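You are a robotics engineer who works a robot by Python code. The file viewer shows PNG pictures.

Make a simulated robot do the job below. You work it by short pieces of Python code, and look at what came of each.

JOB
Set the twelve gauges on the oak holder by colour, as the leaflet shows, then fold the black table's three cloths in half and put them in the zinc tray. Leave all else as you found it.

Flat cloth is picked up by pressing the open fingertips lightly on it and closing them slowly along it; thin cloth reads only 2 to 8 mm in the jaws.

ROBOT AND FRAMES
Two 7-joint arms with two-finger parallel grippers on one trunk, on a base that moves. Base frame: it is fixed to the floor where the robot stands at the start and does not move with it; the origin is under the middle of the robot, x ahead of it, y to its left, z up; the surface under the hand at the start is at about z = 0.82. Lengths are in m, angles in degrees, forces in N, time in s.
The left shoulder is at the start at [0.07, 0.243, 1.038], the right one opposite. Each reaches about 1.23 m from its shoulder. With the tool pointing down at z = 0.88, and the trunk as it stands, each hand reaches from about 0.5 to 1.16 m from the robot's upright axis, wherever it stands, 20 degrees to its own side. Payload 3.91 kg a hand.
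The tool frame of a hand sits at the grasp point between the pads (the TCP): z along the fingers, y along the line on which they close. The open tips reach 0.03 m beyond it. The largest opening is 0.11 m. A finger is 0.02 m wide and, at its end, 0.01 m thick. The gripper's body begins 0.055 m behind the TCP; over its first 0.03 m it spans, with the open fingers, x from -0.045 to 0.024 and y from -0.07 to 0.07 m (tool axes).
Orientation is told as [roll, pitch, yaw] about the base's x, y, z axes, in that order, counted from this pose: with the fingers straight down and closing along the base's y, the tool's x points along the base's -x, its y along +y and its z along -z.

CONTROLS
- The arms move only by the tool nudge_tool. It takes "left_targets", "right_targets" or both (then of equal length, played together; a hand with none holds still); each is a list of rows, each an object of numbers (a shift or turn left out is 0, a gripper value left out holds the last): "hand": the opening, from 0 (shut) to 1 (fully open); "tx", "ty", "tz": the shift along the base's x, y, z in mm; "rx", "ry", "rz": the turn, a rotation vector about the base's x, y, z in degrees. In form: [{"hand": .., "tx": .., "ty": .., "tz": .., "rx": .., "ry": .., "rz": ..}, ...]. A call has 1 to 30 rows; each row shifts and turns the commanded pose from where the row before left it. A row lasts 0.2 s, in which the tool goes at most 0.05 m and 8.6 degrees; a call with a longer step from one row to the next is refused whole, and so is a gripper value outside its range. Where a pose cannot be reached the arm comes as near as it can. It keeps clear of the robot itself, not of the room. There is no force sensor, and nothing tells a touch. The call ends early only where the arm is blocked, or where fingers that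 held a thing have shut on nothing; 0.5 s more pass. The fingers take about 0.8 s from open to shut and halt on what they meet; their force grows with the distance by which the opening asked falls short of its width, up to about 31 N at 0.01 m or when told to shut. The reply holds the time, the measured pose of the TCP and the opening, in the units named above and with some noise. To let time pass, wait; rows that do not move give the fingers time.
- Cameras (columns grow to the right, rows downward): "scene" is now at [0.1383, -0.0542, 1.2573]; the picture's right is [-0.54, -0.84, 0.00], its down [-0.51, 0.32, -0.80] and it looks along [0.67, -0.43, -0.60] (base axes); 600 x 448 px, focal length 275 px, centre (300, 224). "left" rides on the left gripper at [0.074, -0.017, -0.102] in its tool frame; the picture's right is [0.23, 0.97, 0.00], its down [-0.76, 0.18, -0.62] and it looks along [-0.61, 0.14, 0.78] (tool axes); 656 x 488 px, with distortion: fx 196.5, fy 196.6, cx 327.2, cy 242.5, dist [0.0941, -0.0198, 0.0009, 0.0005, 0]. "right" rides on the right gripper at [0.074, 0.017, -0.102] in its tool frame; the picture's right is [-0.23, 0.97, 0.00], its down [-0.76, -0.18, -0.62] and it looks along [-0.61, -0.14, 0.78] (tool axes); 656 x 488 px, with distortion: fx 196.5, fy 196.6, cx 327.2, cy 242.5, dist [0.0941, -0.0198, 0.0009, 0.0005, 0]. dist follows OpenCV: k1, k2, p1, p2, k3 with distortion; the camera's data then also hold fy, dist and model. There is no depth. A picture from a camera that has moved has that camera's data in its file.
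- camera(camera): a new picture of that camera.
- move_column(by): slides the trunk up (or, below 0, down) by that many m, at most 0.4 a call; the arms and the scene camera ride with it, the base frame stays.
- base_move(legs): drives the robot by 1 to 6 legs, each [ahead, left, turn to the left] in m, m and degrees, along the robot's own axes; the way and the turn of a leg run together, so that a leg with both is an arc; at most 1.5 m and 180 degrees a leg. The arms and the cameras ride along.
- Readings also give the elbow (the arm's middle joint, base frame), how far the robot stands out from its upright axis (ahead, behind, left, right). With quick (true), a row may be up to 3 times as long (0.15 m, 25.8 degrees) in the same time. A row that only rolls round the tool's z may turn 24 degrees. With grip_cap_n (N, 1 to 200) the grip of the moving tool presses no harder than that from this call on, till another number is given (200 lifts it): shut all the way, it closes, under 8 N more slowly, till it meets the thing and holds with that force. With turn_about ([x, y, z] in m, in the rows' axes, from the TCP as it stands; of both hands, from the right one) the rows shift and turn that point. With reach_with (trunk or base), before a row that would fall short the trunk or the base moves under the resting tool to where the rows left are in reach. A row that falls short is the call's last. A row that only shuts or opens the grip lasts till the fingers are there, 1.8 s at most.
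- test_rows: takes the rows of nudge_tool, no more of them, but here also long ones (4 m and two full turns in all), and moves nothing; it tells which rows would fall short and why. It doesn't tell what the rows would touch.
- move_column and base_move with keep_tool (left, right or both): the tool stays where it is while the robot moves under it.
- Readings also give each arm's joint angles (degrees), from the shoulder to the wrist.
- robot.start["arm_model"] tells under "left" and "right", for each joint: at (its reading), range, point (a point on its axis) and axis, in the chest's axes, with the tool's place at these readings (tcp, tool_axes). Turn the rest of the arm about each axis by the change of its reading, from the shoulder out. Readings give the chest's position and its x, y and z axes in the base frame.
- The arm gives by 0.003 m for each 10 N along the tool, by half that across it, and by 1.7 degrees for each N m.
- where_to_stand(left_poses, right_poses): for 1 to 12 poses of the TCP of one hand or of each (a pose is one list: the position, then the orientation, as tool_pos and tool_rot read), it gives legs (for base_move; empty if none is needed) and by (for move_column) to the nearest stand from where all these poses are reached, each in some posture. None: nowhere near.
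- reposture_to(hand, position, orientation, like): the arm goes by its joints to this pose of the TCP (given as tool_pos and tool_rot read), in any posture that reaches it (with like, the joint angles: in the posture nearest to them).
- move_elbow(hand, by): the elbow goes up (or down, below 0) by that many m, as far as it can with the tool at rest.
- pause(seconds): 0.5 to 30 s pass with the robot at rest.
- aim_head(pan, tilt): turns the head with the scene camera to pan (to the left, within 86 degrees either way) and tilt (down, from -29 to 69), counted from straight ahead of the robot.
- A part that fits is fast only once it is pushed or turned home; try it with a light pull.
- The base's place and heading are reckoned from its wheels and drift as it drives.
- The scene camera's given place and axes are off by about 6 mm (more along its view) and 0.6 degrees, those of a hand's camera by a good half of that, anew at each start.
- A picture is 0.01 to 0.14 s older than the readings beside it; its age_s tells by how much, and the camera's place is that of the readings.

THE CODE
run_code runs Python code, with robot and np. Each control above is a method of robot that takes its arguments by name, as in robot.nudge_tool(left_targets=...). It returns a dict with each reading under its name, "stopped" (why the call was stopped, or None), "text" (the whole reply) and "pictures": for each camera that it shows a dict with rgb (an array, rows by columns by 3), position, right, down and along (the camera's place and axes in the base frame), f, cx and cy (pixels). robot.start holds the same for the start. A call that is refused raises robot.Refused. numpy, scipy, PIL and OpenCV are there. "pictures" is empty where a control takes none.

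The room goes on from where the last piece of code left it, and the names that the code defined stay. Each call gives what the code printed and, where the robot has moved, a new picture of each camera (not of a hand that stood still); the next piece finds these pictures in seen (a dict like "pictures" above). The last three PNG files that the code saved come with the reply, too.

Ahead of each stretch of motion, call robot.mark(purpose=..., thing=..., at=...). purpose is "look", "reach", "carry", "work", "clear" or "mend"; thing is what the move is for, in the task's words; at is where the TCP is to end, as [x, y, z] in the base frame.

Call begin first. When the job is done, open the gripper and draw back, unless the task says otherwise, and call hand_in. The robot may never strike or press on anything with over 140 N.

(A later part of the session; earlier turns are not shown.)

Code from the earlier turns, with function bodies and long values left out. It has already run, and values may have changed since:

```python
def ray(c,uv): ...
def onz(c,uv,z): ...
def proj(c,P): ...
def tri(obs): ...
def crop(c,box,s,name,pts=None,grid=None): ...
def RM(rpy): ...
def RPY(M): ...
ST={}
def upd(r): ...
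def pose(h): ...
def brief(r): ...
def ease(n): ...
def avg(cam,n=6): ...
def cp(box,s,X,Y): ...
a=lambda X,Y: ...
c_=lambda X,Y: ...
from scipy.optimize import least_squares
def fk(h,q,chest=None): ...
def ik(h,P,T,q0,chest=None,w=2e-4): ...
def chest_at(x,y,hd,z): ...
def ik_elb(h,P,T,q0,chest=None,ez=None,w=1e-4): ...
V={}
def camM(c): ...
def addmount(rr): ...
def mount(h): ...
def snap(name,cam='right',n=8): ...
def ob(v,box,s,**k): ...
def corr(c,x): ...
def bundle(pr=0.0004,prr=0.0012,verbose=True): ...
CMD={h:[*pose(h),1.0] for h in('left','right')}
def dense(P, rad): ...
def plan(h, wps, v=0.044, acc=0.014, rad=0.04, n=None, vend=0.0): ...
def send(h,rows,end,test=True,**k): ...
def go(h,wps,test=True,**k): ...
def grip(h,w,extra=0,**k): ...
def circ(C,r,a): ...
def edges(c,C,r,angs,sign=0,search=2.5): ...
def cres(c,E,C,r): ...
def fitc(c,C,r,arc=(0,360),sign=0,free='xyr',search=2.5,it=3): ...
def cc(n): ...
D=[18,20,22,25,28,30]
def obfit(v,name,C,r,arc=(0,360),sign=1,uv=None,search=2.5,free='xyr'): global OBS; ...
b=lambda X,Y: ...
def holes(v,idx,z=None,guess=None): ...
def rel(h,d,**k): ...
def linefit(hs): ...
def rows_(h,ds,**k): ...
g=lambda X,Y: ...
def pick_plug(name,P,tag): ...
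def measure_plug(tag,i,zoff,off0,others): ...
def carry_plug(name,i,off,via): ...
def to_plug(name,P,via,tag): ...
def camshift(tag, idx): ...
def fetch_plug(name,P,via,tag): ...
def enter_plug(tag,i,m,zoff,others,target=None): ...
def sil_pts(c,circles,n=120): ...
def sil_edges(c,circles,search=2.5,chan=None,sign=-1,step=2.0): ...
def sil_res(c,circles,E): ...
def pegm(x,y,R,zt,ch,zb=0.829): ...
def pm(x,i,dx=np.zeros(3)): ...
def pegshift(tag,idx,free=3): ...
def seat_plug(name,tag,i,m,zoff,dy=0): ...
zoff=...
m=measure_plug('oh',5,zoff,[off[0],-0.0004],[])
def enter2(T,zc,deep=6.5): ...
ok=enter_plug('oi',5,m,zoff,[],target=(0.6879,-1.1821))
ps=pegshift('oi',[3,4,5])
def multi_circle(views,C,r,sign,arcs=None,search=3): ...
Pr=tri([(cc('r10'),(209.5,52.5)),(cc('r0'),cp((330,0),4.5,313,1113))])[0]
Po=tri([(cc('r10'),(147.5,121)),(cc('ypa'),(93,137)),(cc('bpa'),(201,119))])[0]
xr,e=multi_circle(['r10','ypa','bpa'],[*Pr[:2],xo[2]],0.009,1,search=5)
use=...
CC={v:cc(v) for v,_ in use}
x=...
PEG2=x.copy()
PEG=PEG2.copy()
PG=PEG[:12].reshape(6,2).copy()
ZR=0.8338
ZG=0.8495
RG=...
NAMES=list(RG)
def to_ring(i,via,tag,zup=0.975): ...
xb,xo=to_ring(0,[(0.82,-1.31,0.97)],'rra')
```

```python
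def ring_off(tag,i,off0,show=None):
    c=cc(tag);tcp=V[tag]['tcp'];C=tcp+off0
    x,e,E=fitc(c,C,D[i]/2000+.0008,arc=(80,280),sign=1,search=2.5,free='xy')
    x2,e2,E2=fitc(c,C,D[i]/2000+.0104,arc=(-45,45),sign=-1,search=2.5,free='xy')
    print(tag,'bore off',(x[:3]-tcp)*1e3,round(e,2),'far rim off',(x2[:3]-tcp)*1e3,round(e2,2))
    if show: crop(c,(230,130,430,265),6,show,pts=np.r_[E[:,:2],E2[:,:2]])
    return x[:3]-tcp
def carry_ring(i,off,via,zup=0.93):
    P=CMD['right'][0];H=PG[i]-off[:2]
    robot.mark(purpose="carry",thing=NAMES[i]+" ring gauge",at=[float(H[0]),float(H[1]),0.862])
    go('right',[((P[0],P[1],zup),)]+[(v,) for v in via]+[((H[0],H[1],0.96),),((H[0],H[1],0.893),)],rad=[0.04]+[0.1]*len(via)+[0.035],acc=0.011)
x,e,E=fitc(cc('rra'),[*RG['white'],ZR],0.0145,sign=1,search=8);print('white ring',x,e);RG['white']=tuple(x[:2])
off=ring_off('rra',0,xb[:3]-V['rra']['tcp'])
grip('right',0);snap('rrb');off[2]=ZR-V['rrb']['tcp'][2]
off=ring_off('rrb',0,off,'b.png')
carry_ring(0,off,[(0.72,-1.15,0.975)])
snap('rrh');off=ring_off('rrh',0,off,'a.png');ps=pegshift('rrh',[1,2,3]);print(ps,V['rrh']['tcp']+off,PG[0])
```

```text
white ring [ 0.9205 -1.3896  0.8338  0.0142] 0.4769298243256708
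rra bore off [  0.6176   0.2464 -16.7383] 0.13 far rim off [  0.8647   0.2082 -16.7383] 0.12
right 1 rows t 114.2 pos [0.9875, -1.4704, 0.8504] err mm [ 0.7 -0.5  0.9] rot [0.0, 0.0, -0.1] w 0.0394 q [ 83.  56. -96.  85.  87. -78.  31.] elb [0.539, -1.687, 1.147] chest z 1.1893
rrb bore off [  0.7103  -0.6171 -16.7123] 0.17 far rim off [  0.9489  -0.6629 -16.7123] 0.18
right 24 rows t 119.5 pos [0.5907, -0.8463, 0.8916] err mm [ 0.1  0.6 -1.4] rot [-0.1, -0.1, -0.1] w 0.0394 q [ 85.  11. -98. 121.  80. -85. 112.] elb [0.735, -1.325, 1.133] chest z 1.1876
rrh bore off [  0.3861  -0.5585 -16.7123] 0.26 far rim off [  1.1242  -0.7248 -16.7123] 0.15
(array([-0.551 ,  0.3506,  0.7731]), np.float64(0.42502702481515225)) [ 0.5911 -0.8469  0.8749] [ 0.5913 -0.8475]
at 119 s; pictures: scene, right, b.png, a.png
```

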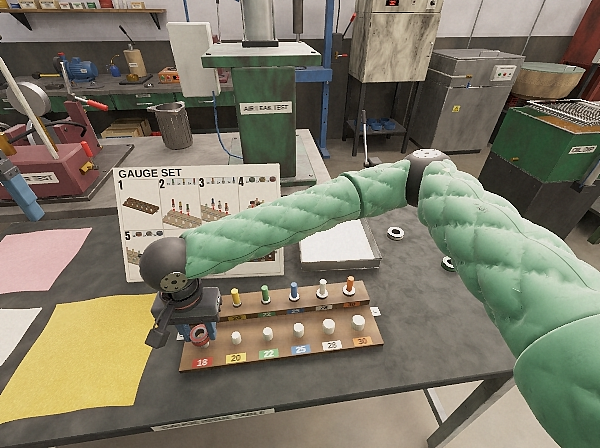

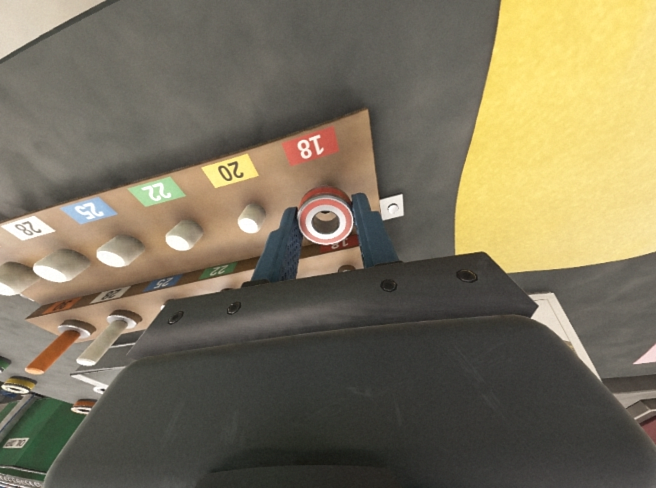

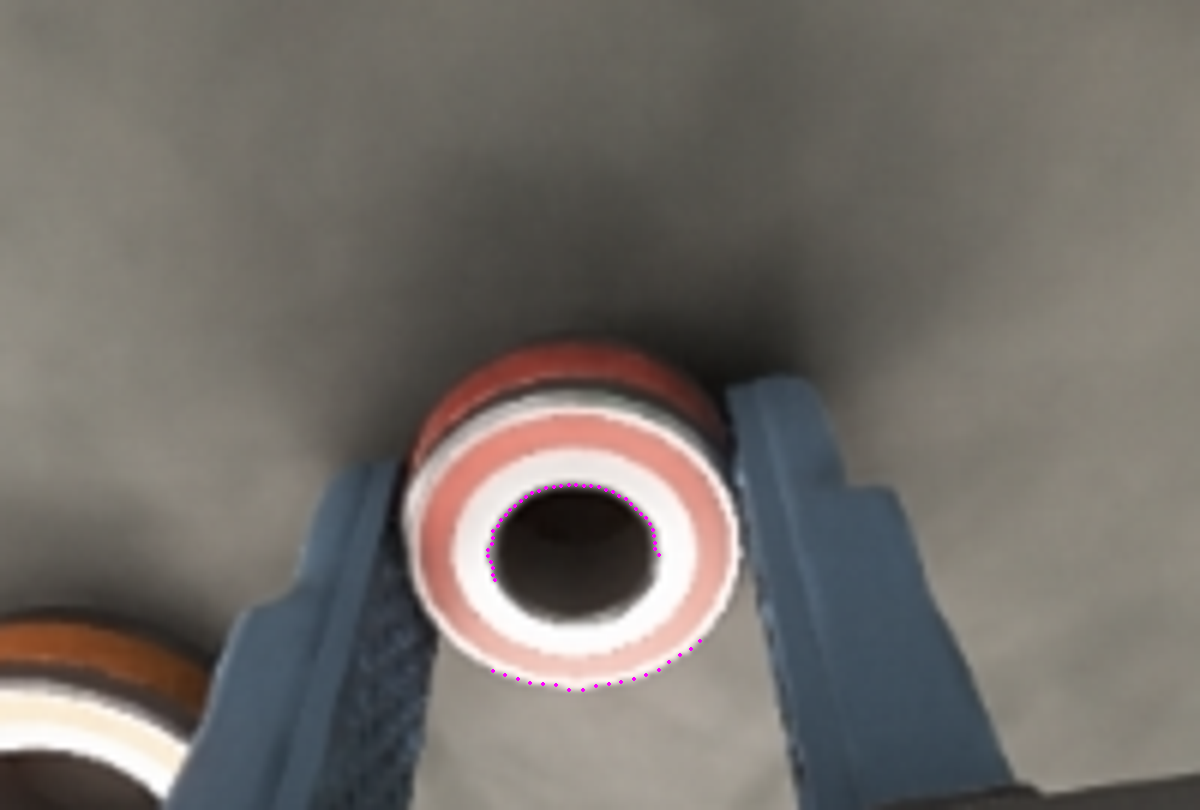

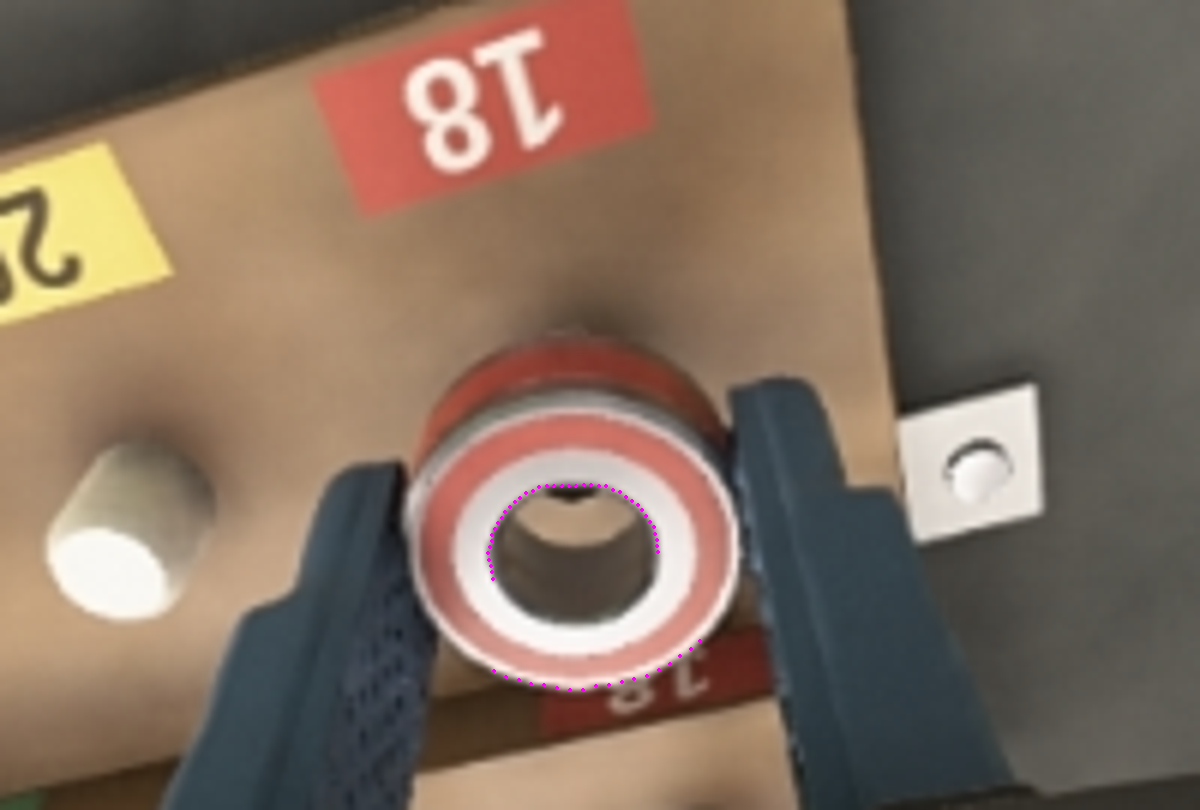

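```python
def place_ring(i,off,tag,shift=(0,0),others=()):
    hb=-off[2]+0.017
    T=PG[i]+np.array(shift)/1000-off[:2];zc=0.8506+hb;zs=0.8293+hb
    d=(T-np.array(ST['right_tool_pos'][:2]))*1e3*0.8;h=(CMD['right'][0][2]-zc)*1e3;print('corr',d,'h',h)
    rows_('right',[(d[0]*.6,d[1]*.6,-(h-2)*.45),(d[0]*.4,d[1]*.4,-(h-2)*.55),(0,0,-3),(0,0,-3),(0,0,-3)])
    snap(tag);o=ring_off(tag,i,off,'a.png');tcp=V[tag]['tcp'];depth=(zc-tcp[2])*1e3
    ps=pegshift(tag,others) if others else (np.zeros(3),0)
    print('depth',depth,'pegshift',ps,'rot',RPY(V[tag]['T']))
    if depth+min(ps[0][2],0)<4.3 or np.linalg.norm(o-off)>0.0009: return False
    rel('right',(0,0,(zs-CMD['right'][0][2])*1e3),v=0.007,acc=0.005)
    assert ST['right_tool_pos'][2]-zs<0.0025
    P=CMD['right'][0]
    robot.mark(purpose="clear",thing=NAMES[i]+" ring gauge",at=[float(P[0]),float(P[1]),0.96])
    grip('right',D[i]/1000+0.021+0.008);snap(tag+'s');c=cc(tag+'s')
    x,e,E=fitc(c,[*PG[i],0.8463],D[i]/2000+.0104,arc=(-45,45),sign=-1,search=3,free='yz');print('ring top after release',x,e)
    crop(c,(230,130,430,265),6,'b.png',pts=E[:,:2])
    return abs(x[2]-0.8463)<0.003
off=np.array([0.00075,-0.0006,off[2]])
print(place_ring(0,off,'rri',(-0.3,0.3),[1,2,3]))
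```

```text
corr [-0.36   -0.2797] h 8.68772186000799
right 5 rows t 120.7 pos [0.5909, -0.8473, 0.8762] err mm [ 0.7 -0.1 -1.1] rot [-0.1, -0.2, -0.2] w 0.0394 q [ 84.  11. -99. 121.  79. -85. 112.] elb [0.734, -1.326, 1.124] chest z 1.1876
rri bore off [  0.5384  -0.5757 -16.7123] 0.22 far rim off [  1.2067  -0.6817 -16.7123] 0.14
depth 8.011610132285686 pegshift (array([-0.2794,  0.2148,  1.0715]), np.float64(0.48772194797145985)) rot [-0.1246 -0.2811 -0.1894]
right 4 rows t 121.8 pos [0.591, -0.8473, 0.8623] err mm [ 0.8 -0.1 -0.7] rot [0.0, -0.1, -0.2] w 0.0394 q [  83.   11. -100.  121.   78.  -84.  112.] elb [0.733, -1.326, 1.115] chest z 1.1876
right 1 rows t 122.7 pos [0.5901, -0.8472, 0.8622] err mm [-0.1  0.  -0.8] rot [0.0, 0.0, -0.1] w 0.0475 q [  83.   11. -100.  121.   78.  -84.  112.] elb [0.733, -1.326, 1.1141] chest z 1.1876
ring top after release [ 0.5913 -0.8479  0.8468  0.0194] 0.113330438916752
True
at 123 s; pictures: scene, right, a.png, b.png
```

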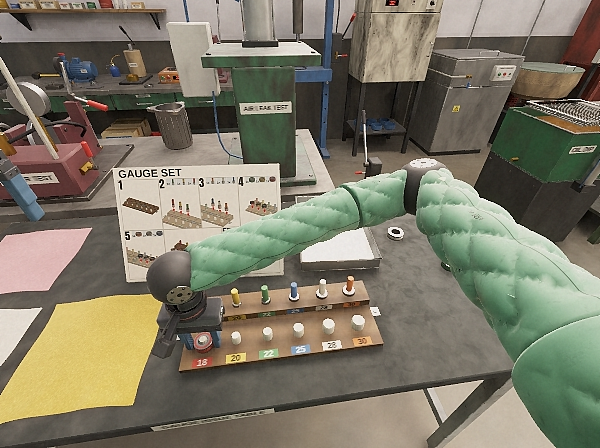

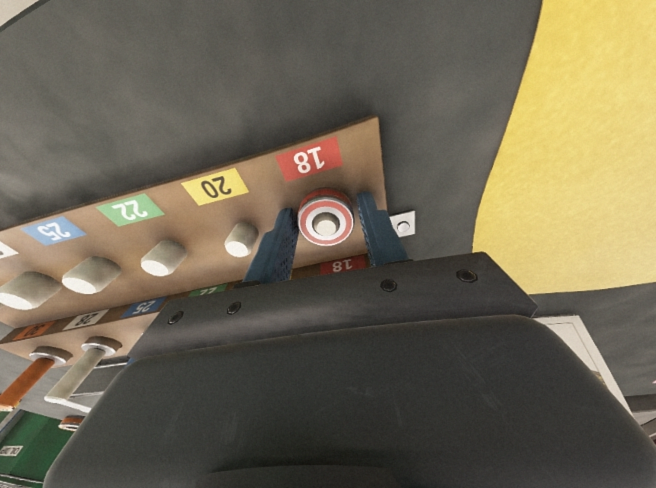

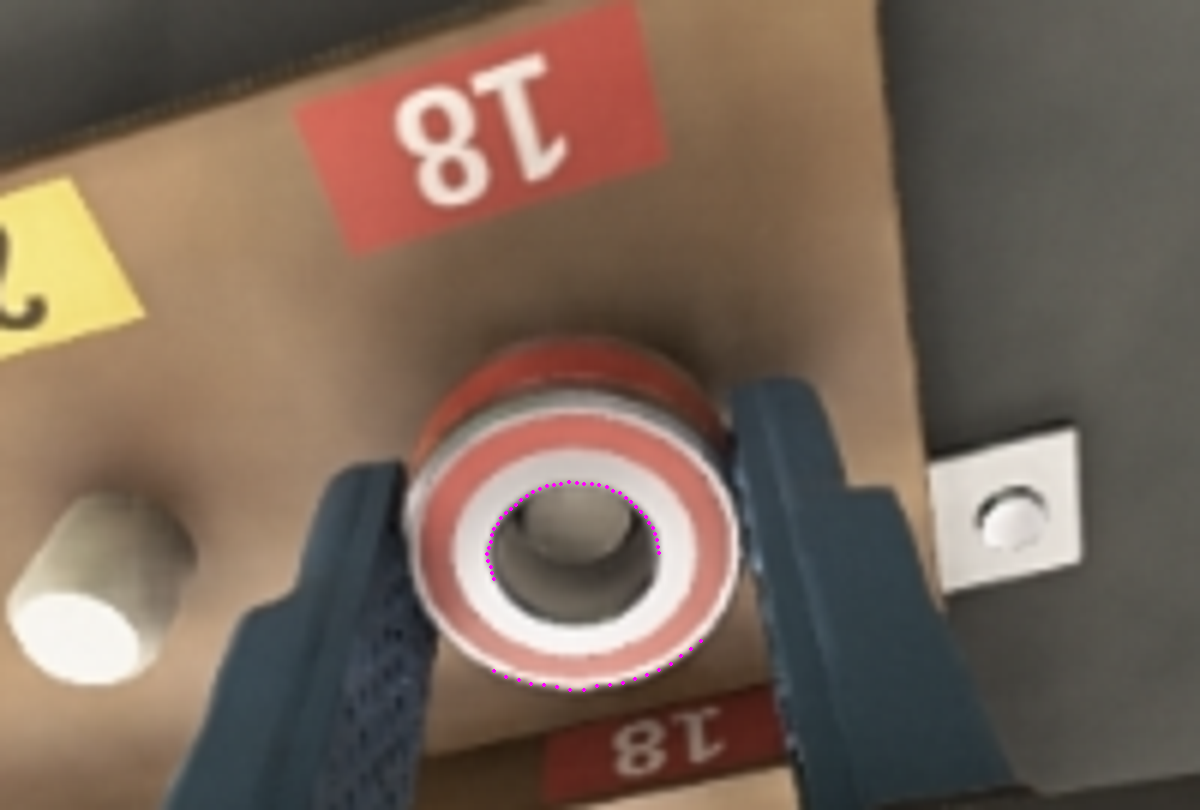

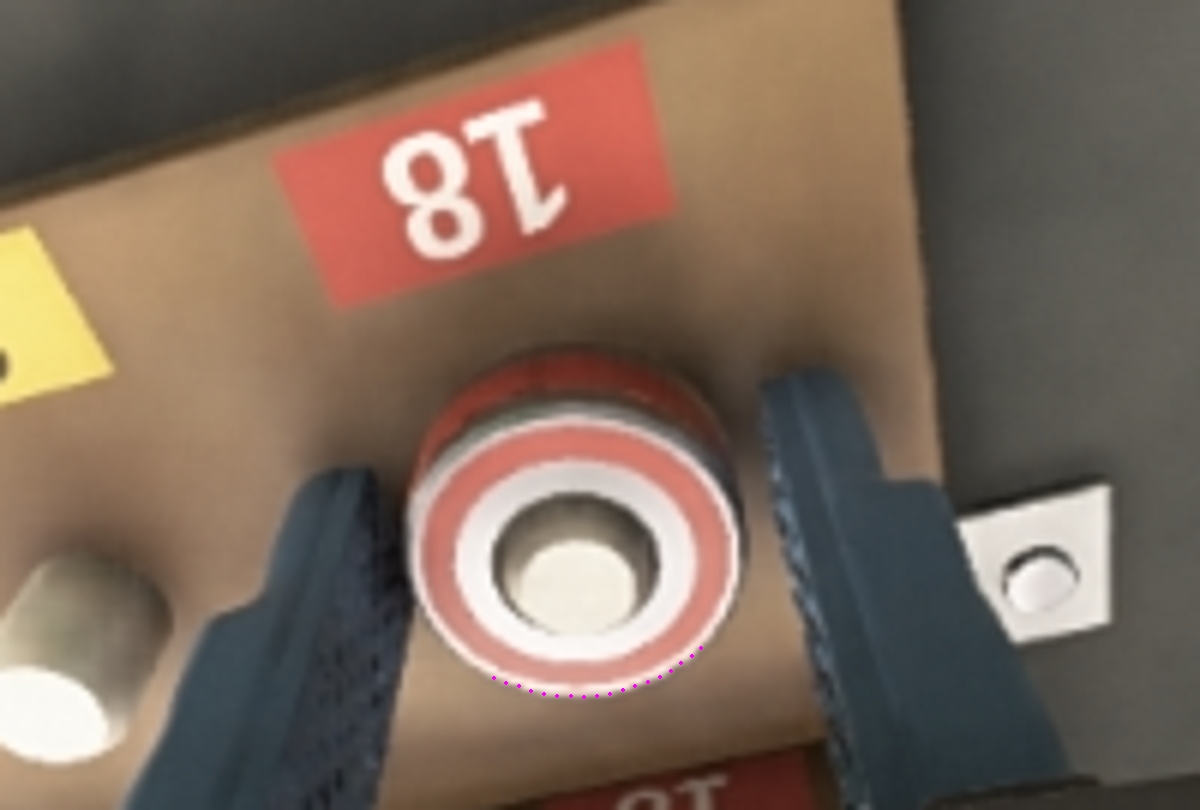

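```python
for n,i,vs in(('green',2,['r0','oh','wh','os']),('yellow',1,['r0','wh','bh'])):
    for v in vs:
        x,e,E=fitc(cc(v),[*RG[n],ZR],D[i]/2000,sign=1,search=3,free='xy');print(n,v,x,e)
def grab_ring(i,xb,tag):
    off=ring_off(tag+'a',i,xb[:3]-V[tag+'a']['tcp'])
    assert abs(off[0])<0.004 and abs(off[1])<0.005
    grip('right',0);snap(tag+'b');off[2]=ZR-V[tag+'b']['tcp'][2];off[1]=-0.0006
    off=ring_off(tag+'b',i,off)
    assert abs(ST['right_width']-(D[i]/1000+0.0215))<0.003
    off[0]+=0.0001
    return off
xb,xo=to_ring(1,[(0.66,-1.15,0.97)],'yra',zup=0.96)
off=grab_ring(1,xb,'yr')
carry_ring(1,off,[(0.69,-1.22,0.975)])
snap('yrh');o=ring_off('yrh',1,off,'a.png');ps=pegshift('yrh',[2,3]);print(ps,V['yrh']['tcp']+off,PG[1])
```

```text
green r0 [ 0.7789 -1.4985  0.8338  0.011 ] 0.15755479706229858
green oh [ 0.7788 -1.5007  0.8338  0.011 ] 0.36147528864599177
green wh [ 0.7791 -1.502   0.8338  0.011 ] 0.4215881509095478
green os [ 0.7792 -1.5014  0.8338  0.011 ] 0.40231132143091075
yellow r0 [ 0.8667 -1.5523  0.8338  0.01  ] 0.1675535091070205
yellow wh [ 0.8674 -1.5574  0.8338  0.01  ] 0.4055180071193882
yellow bh [ 0.867  -1.5558  0.8338  0.01  ] 0.35871671286976536
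right 25 rows t 127.9 pos [0.8662, -1.5541, 0.8504] err mm [-0.2 -2.1  0.9] rot [0.0, 0.1, 0.0] w 0.065 q [ 84.  70. -98.  99.  86. -77.  30.] elb [0.419, -1.762, 1.161] chest z 1.1876
bore [ 0.8662 -1.5521  0.8338  0.0108] 0.14044434667087263 off [ -0.0958   1.8973 -16.5579]
outer [ 0.8662 -1.5521  0.8338  0.0205] 0.2681110054149746 off [ -0.1001   1.893  -16.5579]
yra bore off [ -0.1364   1.9111 -16.5579] 0.16 far rim off [  0.0168   1.9948 -16.5579] 0.12
right 1 rows t 129.0 pos [0.8662, -1.5534, 0.8505] err mm [-0.2 -1.4  1. ] rot [0.0, 0.1, 0.0] w 0.0408 q [ 84.  70. -98.  99.  86. -77.  30.] elb [0.419, -1.762, 1.161] chest z 1.1874
yrb bore off [  0.2533  -0.5449 -16.7698] 0.13 far rim off [  0.4262  -0.6061 -16.7698] 0.14
right 23 rows t 134.0 pos [0.5945, -0.915, 0.8918] err mm [-0.1 -0.2 -1.2] rot [-0.1, 0.1, 0.0] w 0.0408 q [ 85.  19. -98. 127.  80. -85. 110.] elb [0.722, -1.399, 1.134] chest z 1.1882
yrh bore off [  0.0013  -0.543  -16.7698] 0.23 far rim off [  0.5283  -0.561  -16.7698] 0.14
(array([-0.1976,  0.0778,  1.0941]), np.float64(0.4385837424733345)) [ 0.5948 -0.9157  0.8752] [ 0.595  -0.9154]
at 134 s; pictures: scene, right, c.png, a.png
```

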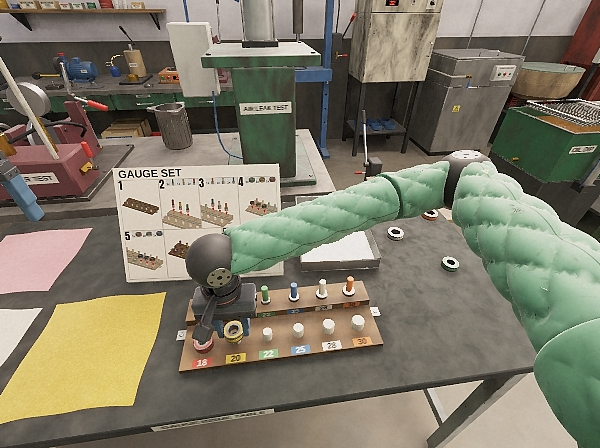

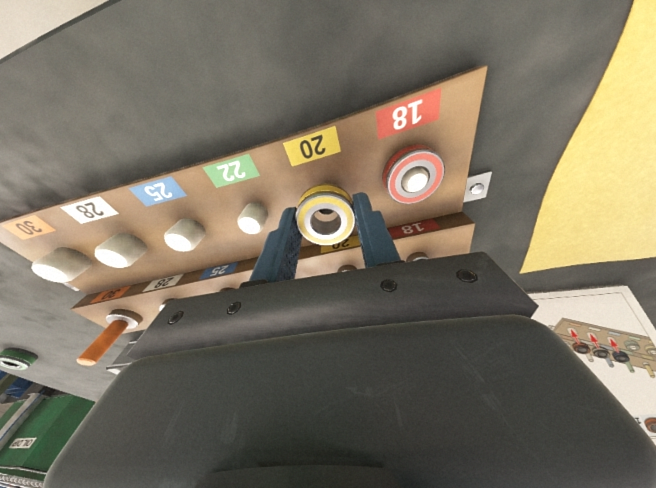

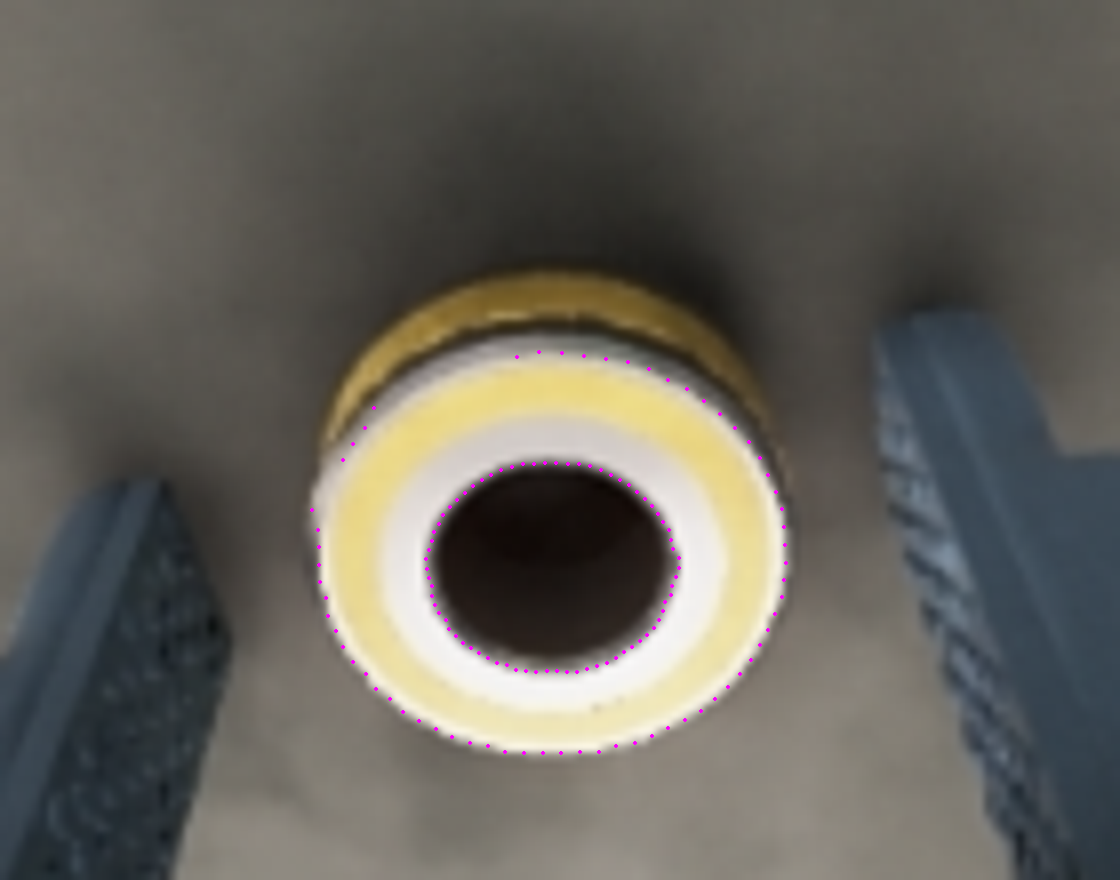

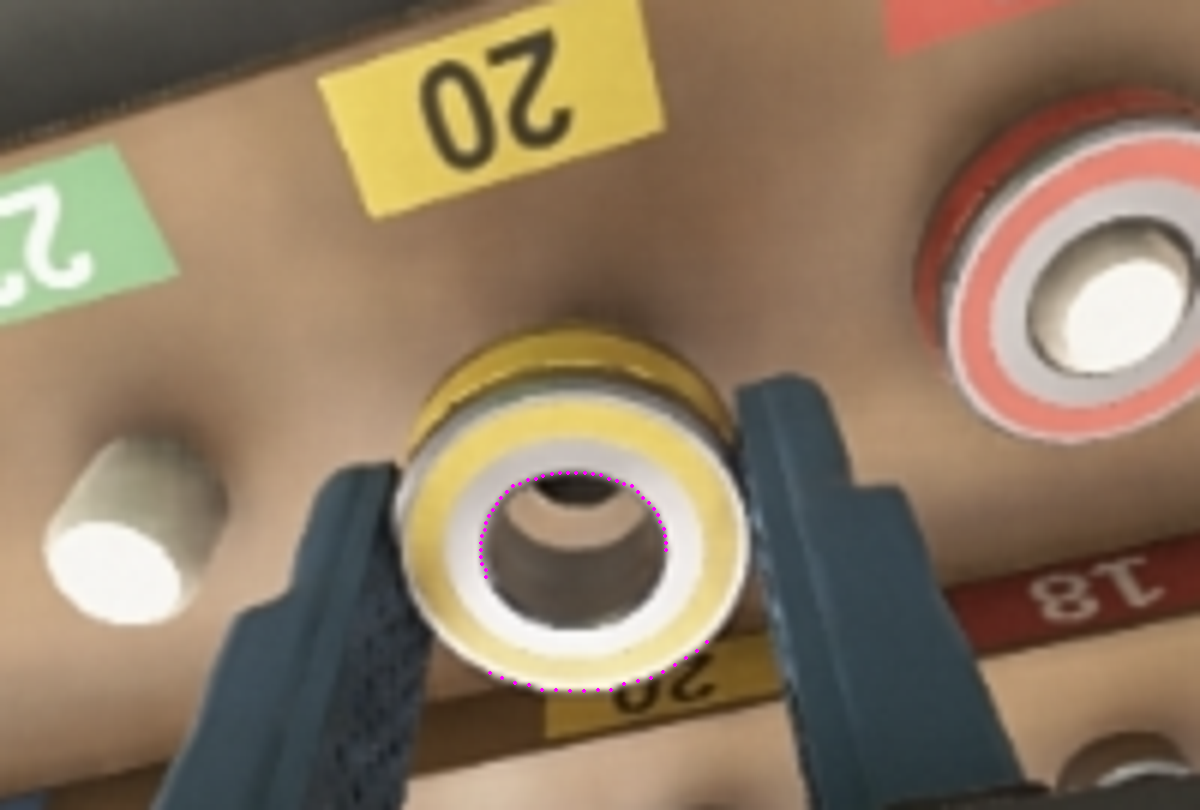

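```python
RG['green']=(0.7788,-1.4992)
if place_ring(1,off,'yri',(-0.1,0.1),[2,3]):
    xb,xo=to_ring(2,[(0.66,-1.2,0.97)],'gra',zup=0.96)
    off=grab_ring(2,xb,'gr')
    carry_ring(2,off,[(0.67,-1.25,0.975)])
    snap('grh');o=ring_off('grh',2,off,'a.png');ps=pegshift('grh',[3,4]);print(ps,V['grh']['tcp']+off,PG[2])
```

```text
corr [0.0044 0.2095] h 8.630184297643172
right 5 rows t 135.3 pos [0.595, -0.915, 0.8761] err mm [ 0.4 -0.4 -1.3] rot [-0.1, 0.1, 0.0] w 0.0408 q [ 84.  19. -99. 127.  78. -85. 110.] elb [0.721, -1.398, 1.124] chest z 1.1882
yri bore off [ -0.275   -0.4618 -16.7698] 0.36 far rim off [  0.4974  -0.5275 -16.7698] 0.11
depth 8.13921287015107 pegshift (array([-0.2423, -0.1273,  0.8315]), np.float64(0.43256847824628186)) rot [-0.1536  0.089   0.0037]
right 4 rows t 136.3 pos [0.595, -0.9151, 0.8624] err mm [ 0.4 -0.5 -0.7] rot [-0.1, 0.1, 0.0] w 0.0408 q [  83.   19. -100.  126.   77.  -84.  110.] elb [0.72, -1.398, 1.115] chest z 1.1882
right 1 rows t 136.9 pos [0.5948, -0.9152, 0.8623] err mm [ 0.2 -0.6 -0.8] rot [-0.1, 0.2, 0.0] w 0.049 q [  83.   19. -100.  126.   77.  -84.  110.] elb [0.72, -1.398, 1.115] chest z 1.1883
ring top after release [ 0.595  -0.9157  0.8464  0.0204] 0.12858305387616434
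right 22 rows t 141.7 pos [0.7786, -1.5005, 0.8503] err mm [ 0.1 -1.7  0.8] rot [0.0, 0.1, -0.3] w 0.0672 q [ 83.  76. -99. 113.  82. -77.  40.] elb [0.374, -1.78, 1.163] chest z 1.1878
bore [ 0.7789 -1.4986  0.8338  0.0119] 0.14166598355047375 off [  0.3864   1.7915 -16.4707]
outer [ 0.7787 -1.4987  0.8338  0.0216] 0.43878320986285074 off [  0.2333   1.6461 -16.4707]
gra bore off [  0.3159   1.7997 -16.4707] 0.11 far rim off [  0.5499   1.7127 -16.4707] 0.19
right 1 rows t 142.8 pos [0.7787, -1.5002, 0.8503] err mm [ 0.2 -1.4  0.8] rot [-0.1, 0.0, 0.0] w 0.0427 q [ 83.  76. -99. 113.  82. -77.  39.] elb [0.375, -1.779, 1.163] chest z 1.1877
grb bore off [  0.4185  -0.6167 -16.5909] 0.14 far rim off [  0.6529  -0.5597 -16.5909] 0.12
right 20 rows t 147.3 pos [0.5985, -0.9828, 0.8915] err mm [ 0.5 -0.  -1.5] rot [-0.2, 0.1, 0.0] w 0.0427 q [ 85.  27. -99. 132.  79. -85. 107.] elb [0.698, -1.472, 1.137] chest z 1.188
grh bore off [  0.2108  -0.6066 -16.5909] 0.25 far rim off [  0.7375  -0.4298 -16.5909] 0.14
(array([-0.1168, -0.0981,  0.5856]), np.float64(0.5301023300633968)) [ 0.599  -0.9835  0.8749] [ 0.5985 -0.9834]
at 147 s; pictures: scene, right, b.png, c.png, a.png
```

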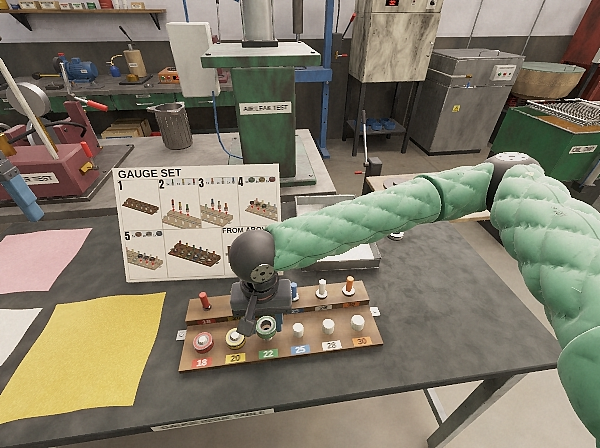

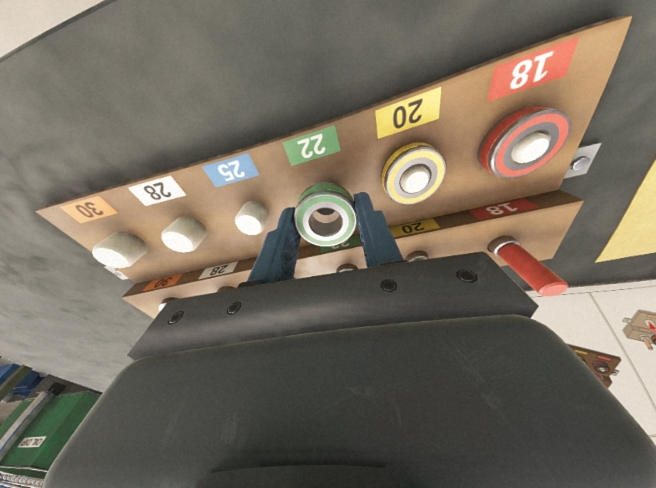

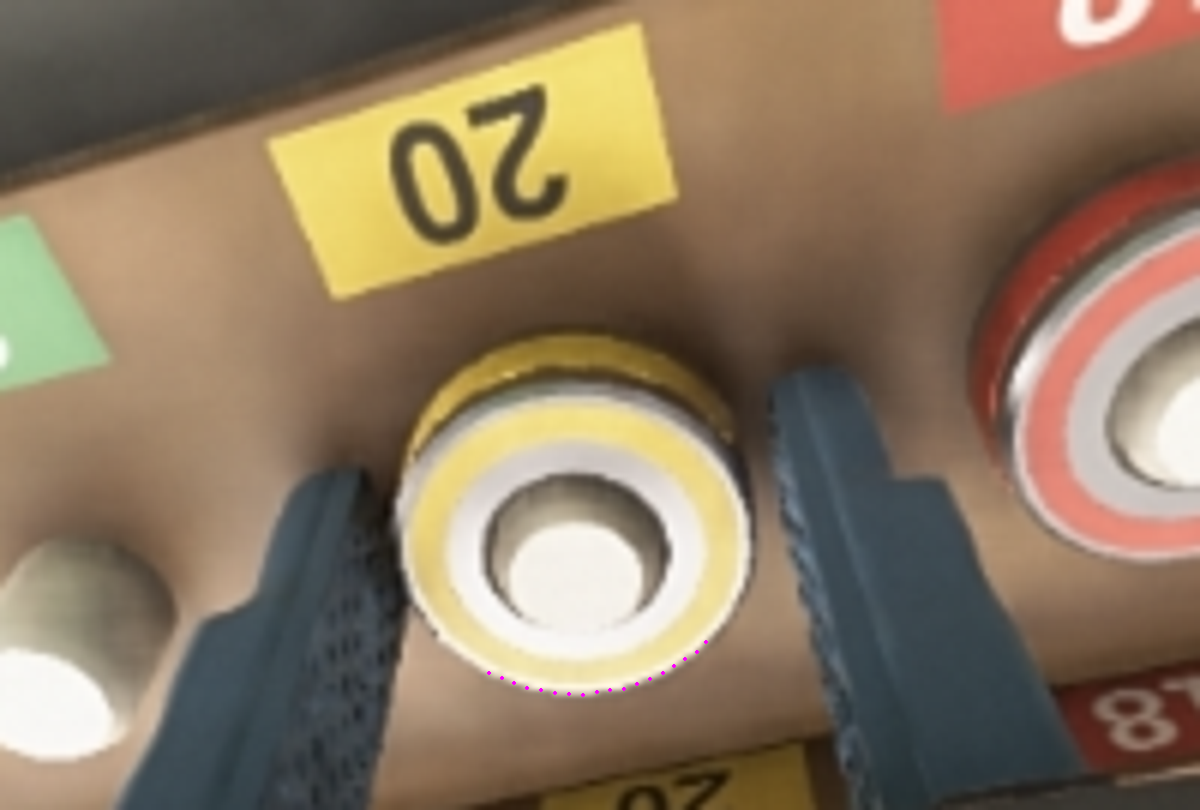

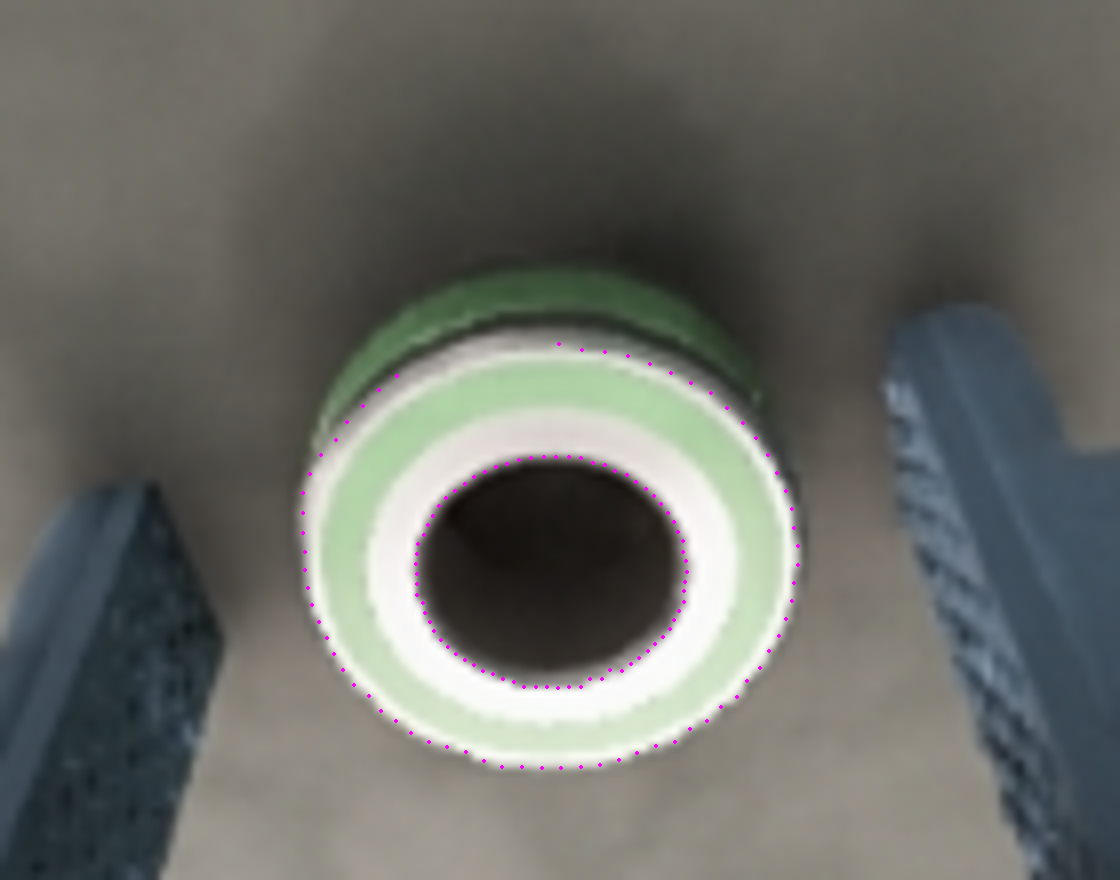

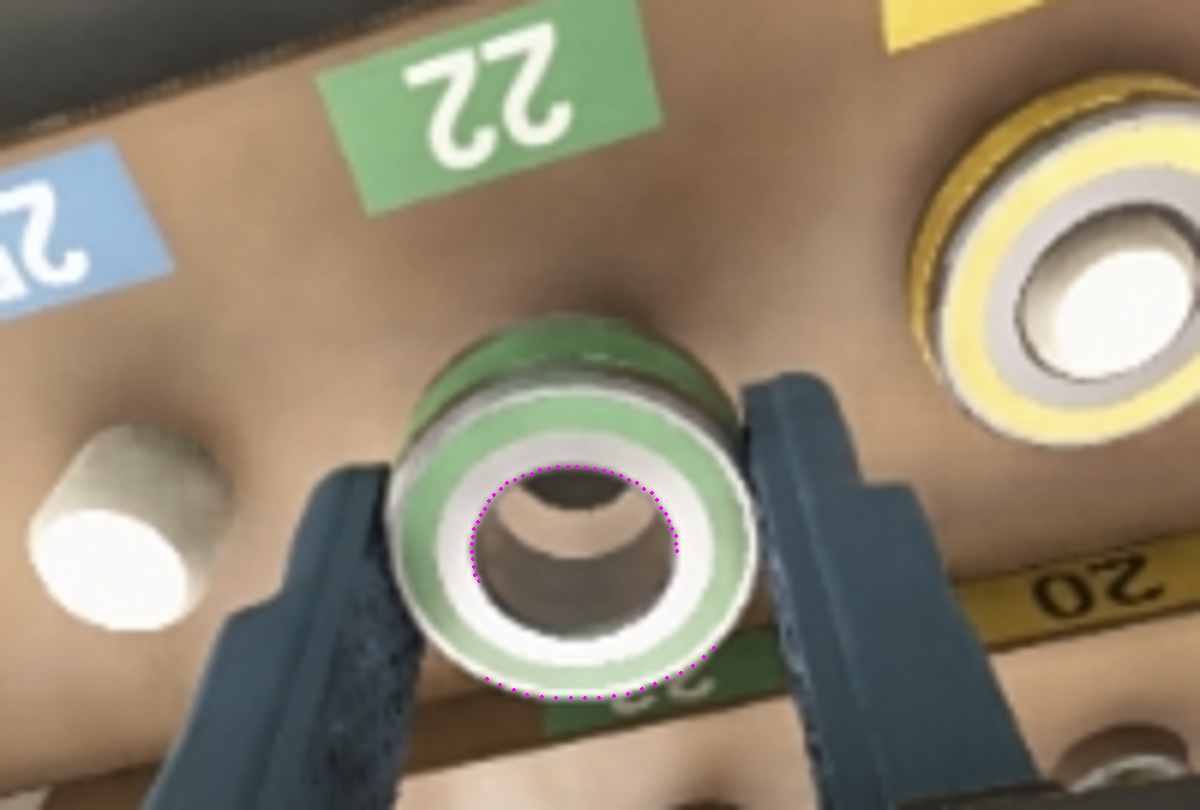

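```python
print(place_ring(2,off,'gri',(-0.1,-0.1),[3,4]))
crop(V['r0'],(470,110,656,300),6,'a.png',grid=10)
crop(V['r1'],(520,210,656,370),7,'b.png',grid=10)
crop(V['l3'],(0,110,330,330),4.5,'c.png',grid=20)
```

```text
corr [-0.4751 -0.0489] h 8.809106375291865
right 5 rows t 148.7 pos [0.5984, -0.983, 0.8767] err mm [ 0.9 -0.2 -0.5] rot [-0.1, -0.1, 0.0] w 0.0427 q [  84.   27. -100.  132.   77.  -85.  107.] elb [0.697, -1.472, 1.127] chest z 1.188
gri bore off [ -0.1407  -0.4649 -16.5909] 0.38 far rim off [  0.835   -0.4612 -16.5909] 0.12
depth 7.453545517957183 pegshift (array([-0.1974,  0.0227,  0.9086]), np.float64(0.5176075719180001)) rot [-0.1394 -0.1518  0.0314]
right 4 rows t 149.9 pos [0.5984, -0.9828, 0.8622] err mm [ 0.9  0.  -0.7] rot [-0.1, 0.0, 0.1] w 0.0427 q [  83.   27. -100.  131.   75.  -84.  106.] elb [0.696, -1.471, 1.118] chest z 1.188
right 1 rows t 150.7 pos [0.5982, -0.9831, 0.8623] err mm [ 0.7 -0.3 -0.6] rot [-0.1, 0.1, 0.0] w 0.0506 q [  83.   27. -100.  131.   76.  -84.  106.] elb [0.696, -1.472, 1.117] chest z 1.188
ring top after release [ 0.5985 -0.9831  0.8465  0.0214] 0.10263782833839326
True
at 151 s; pictures: scene, right, a.png, b.png, c.png
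```

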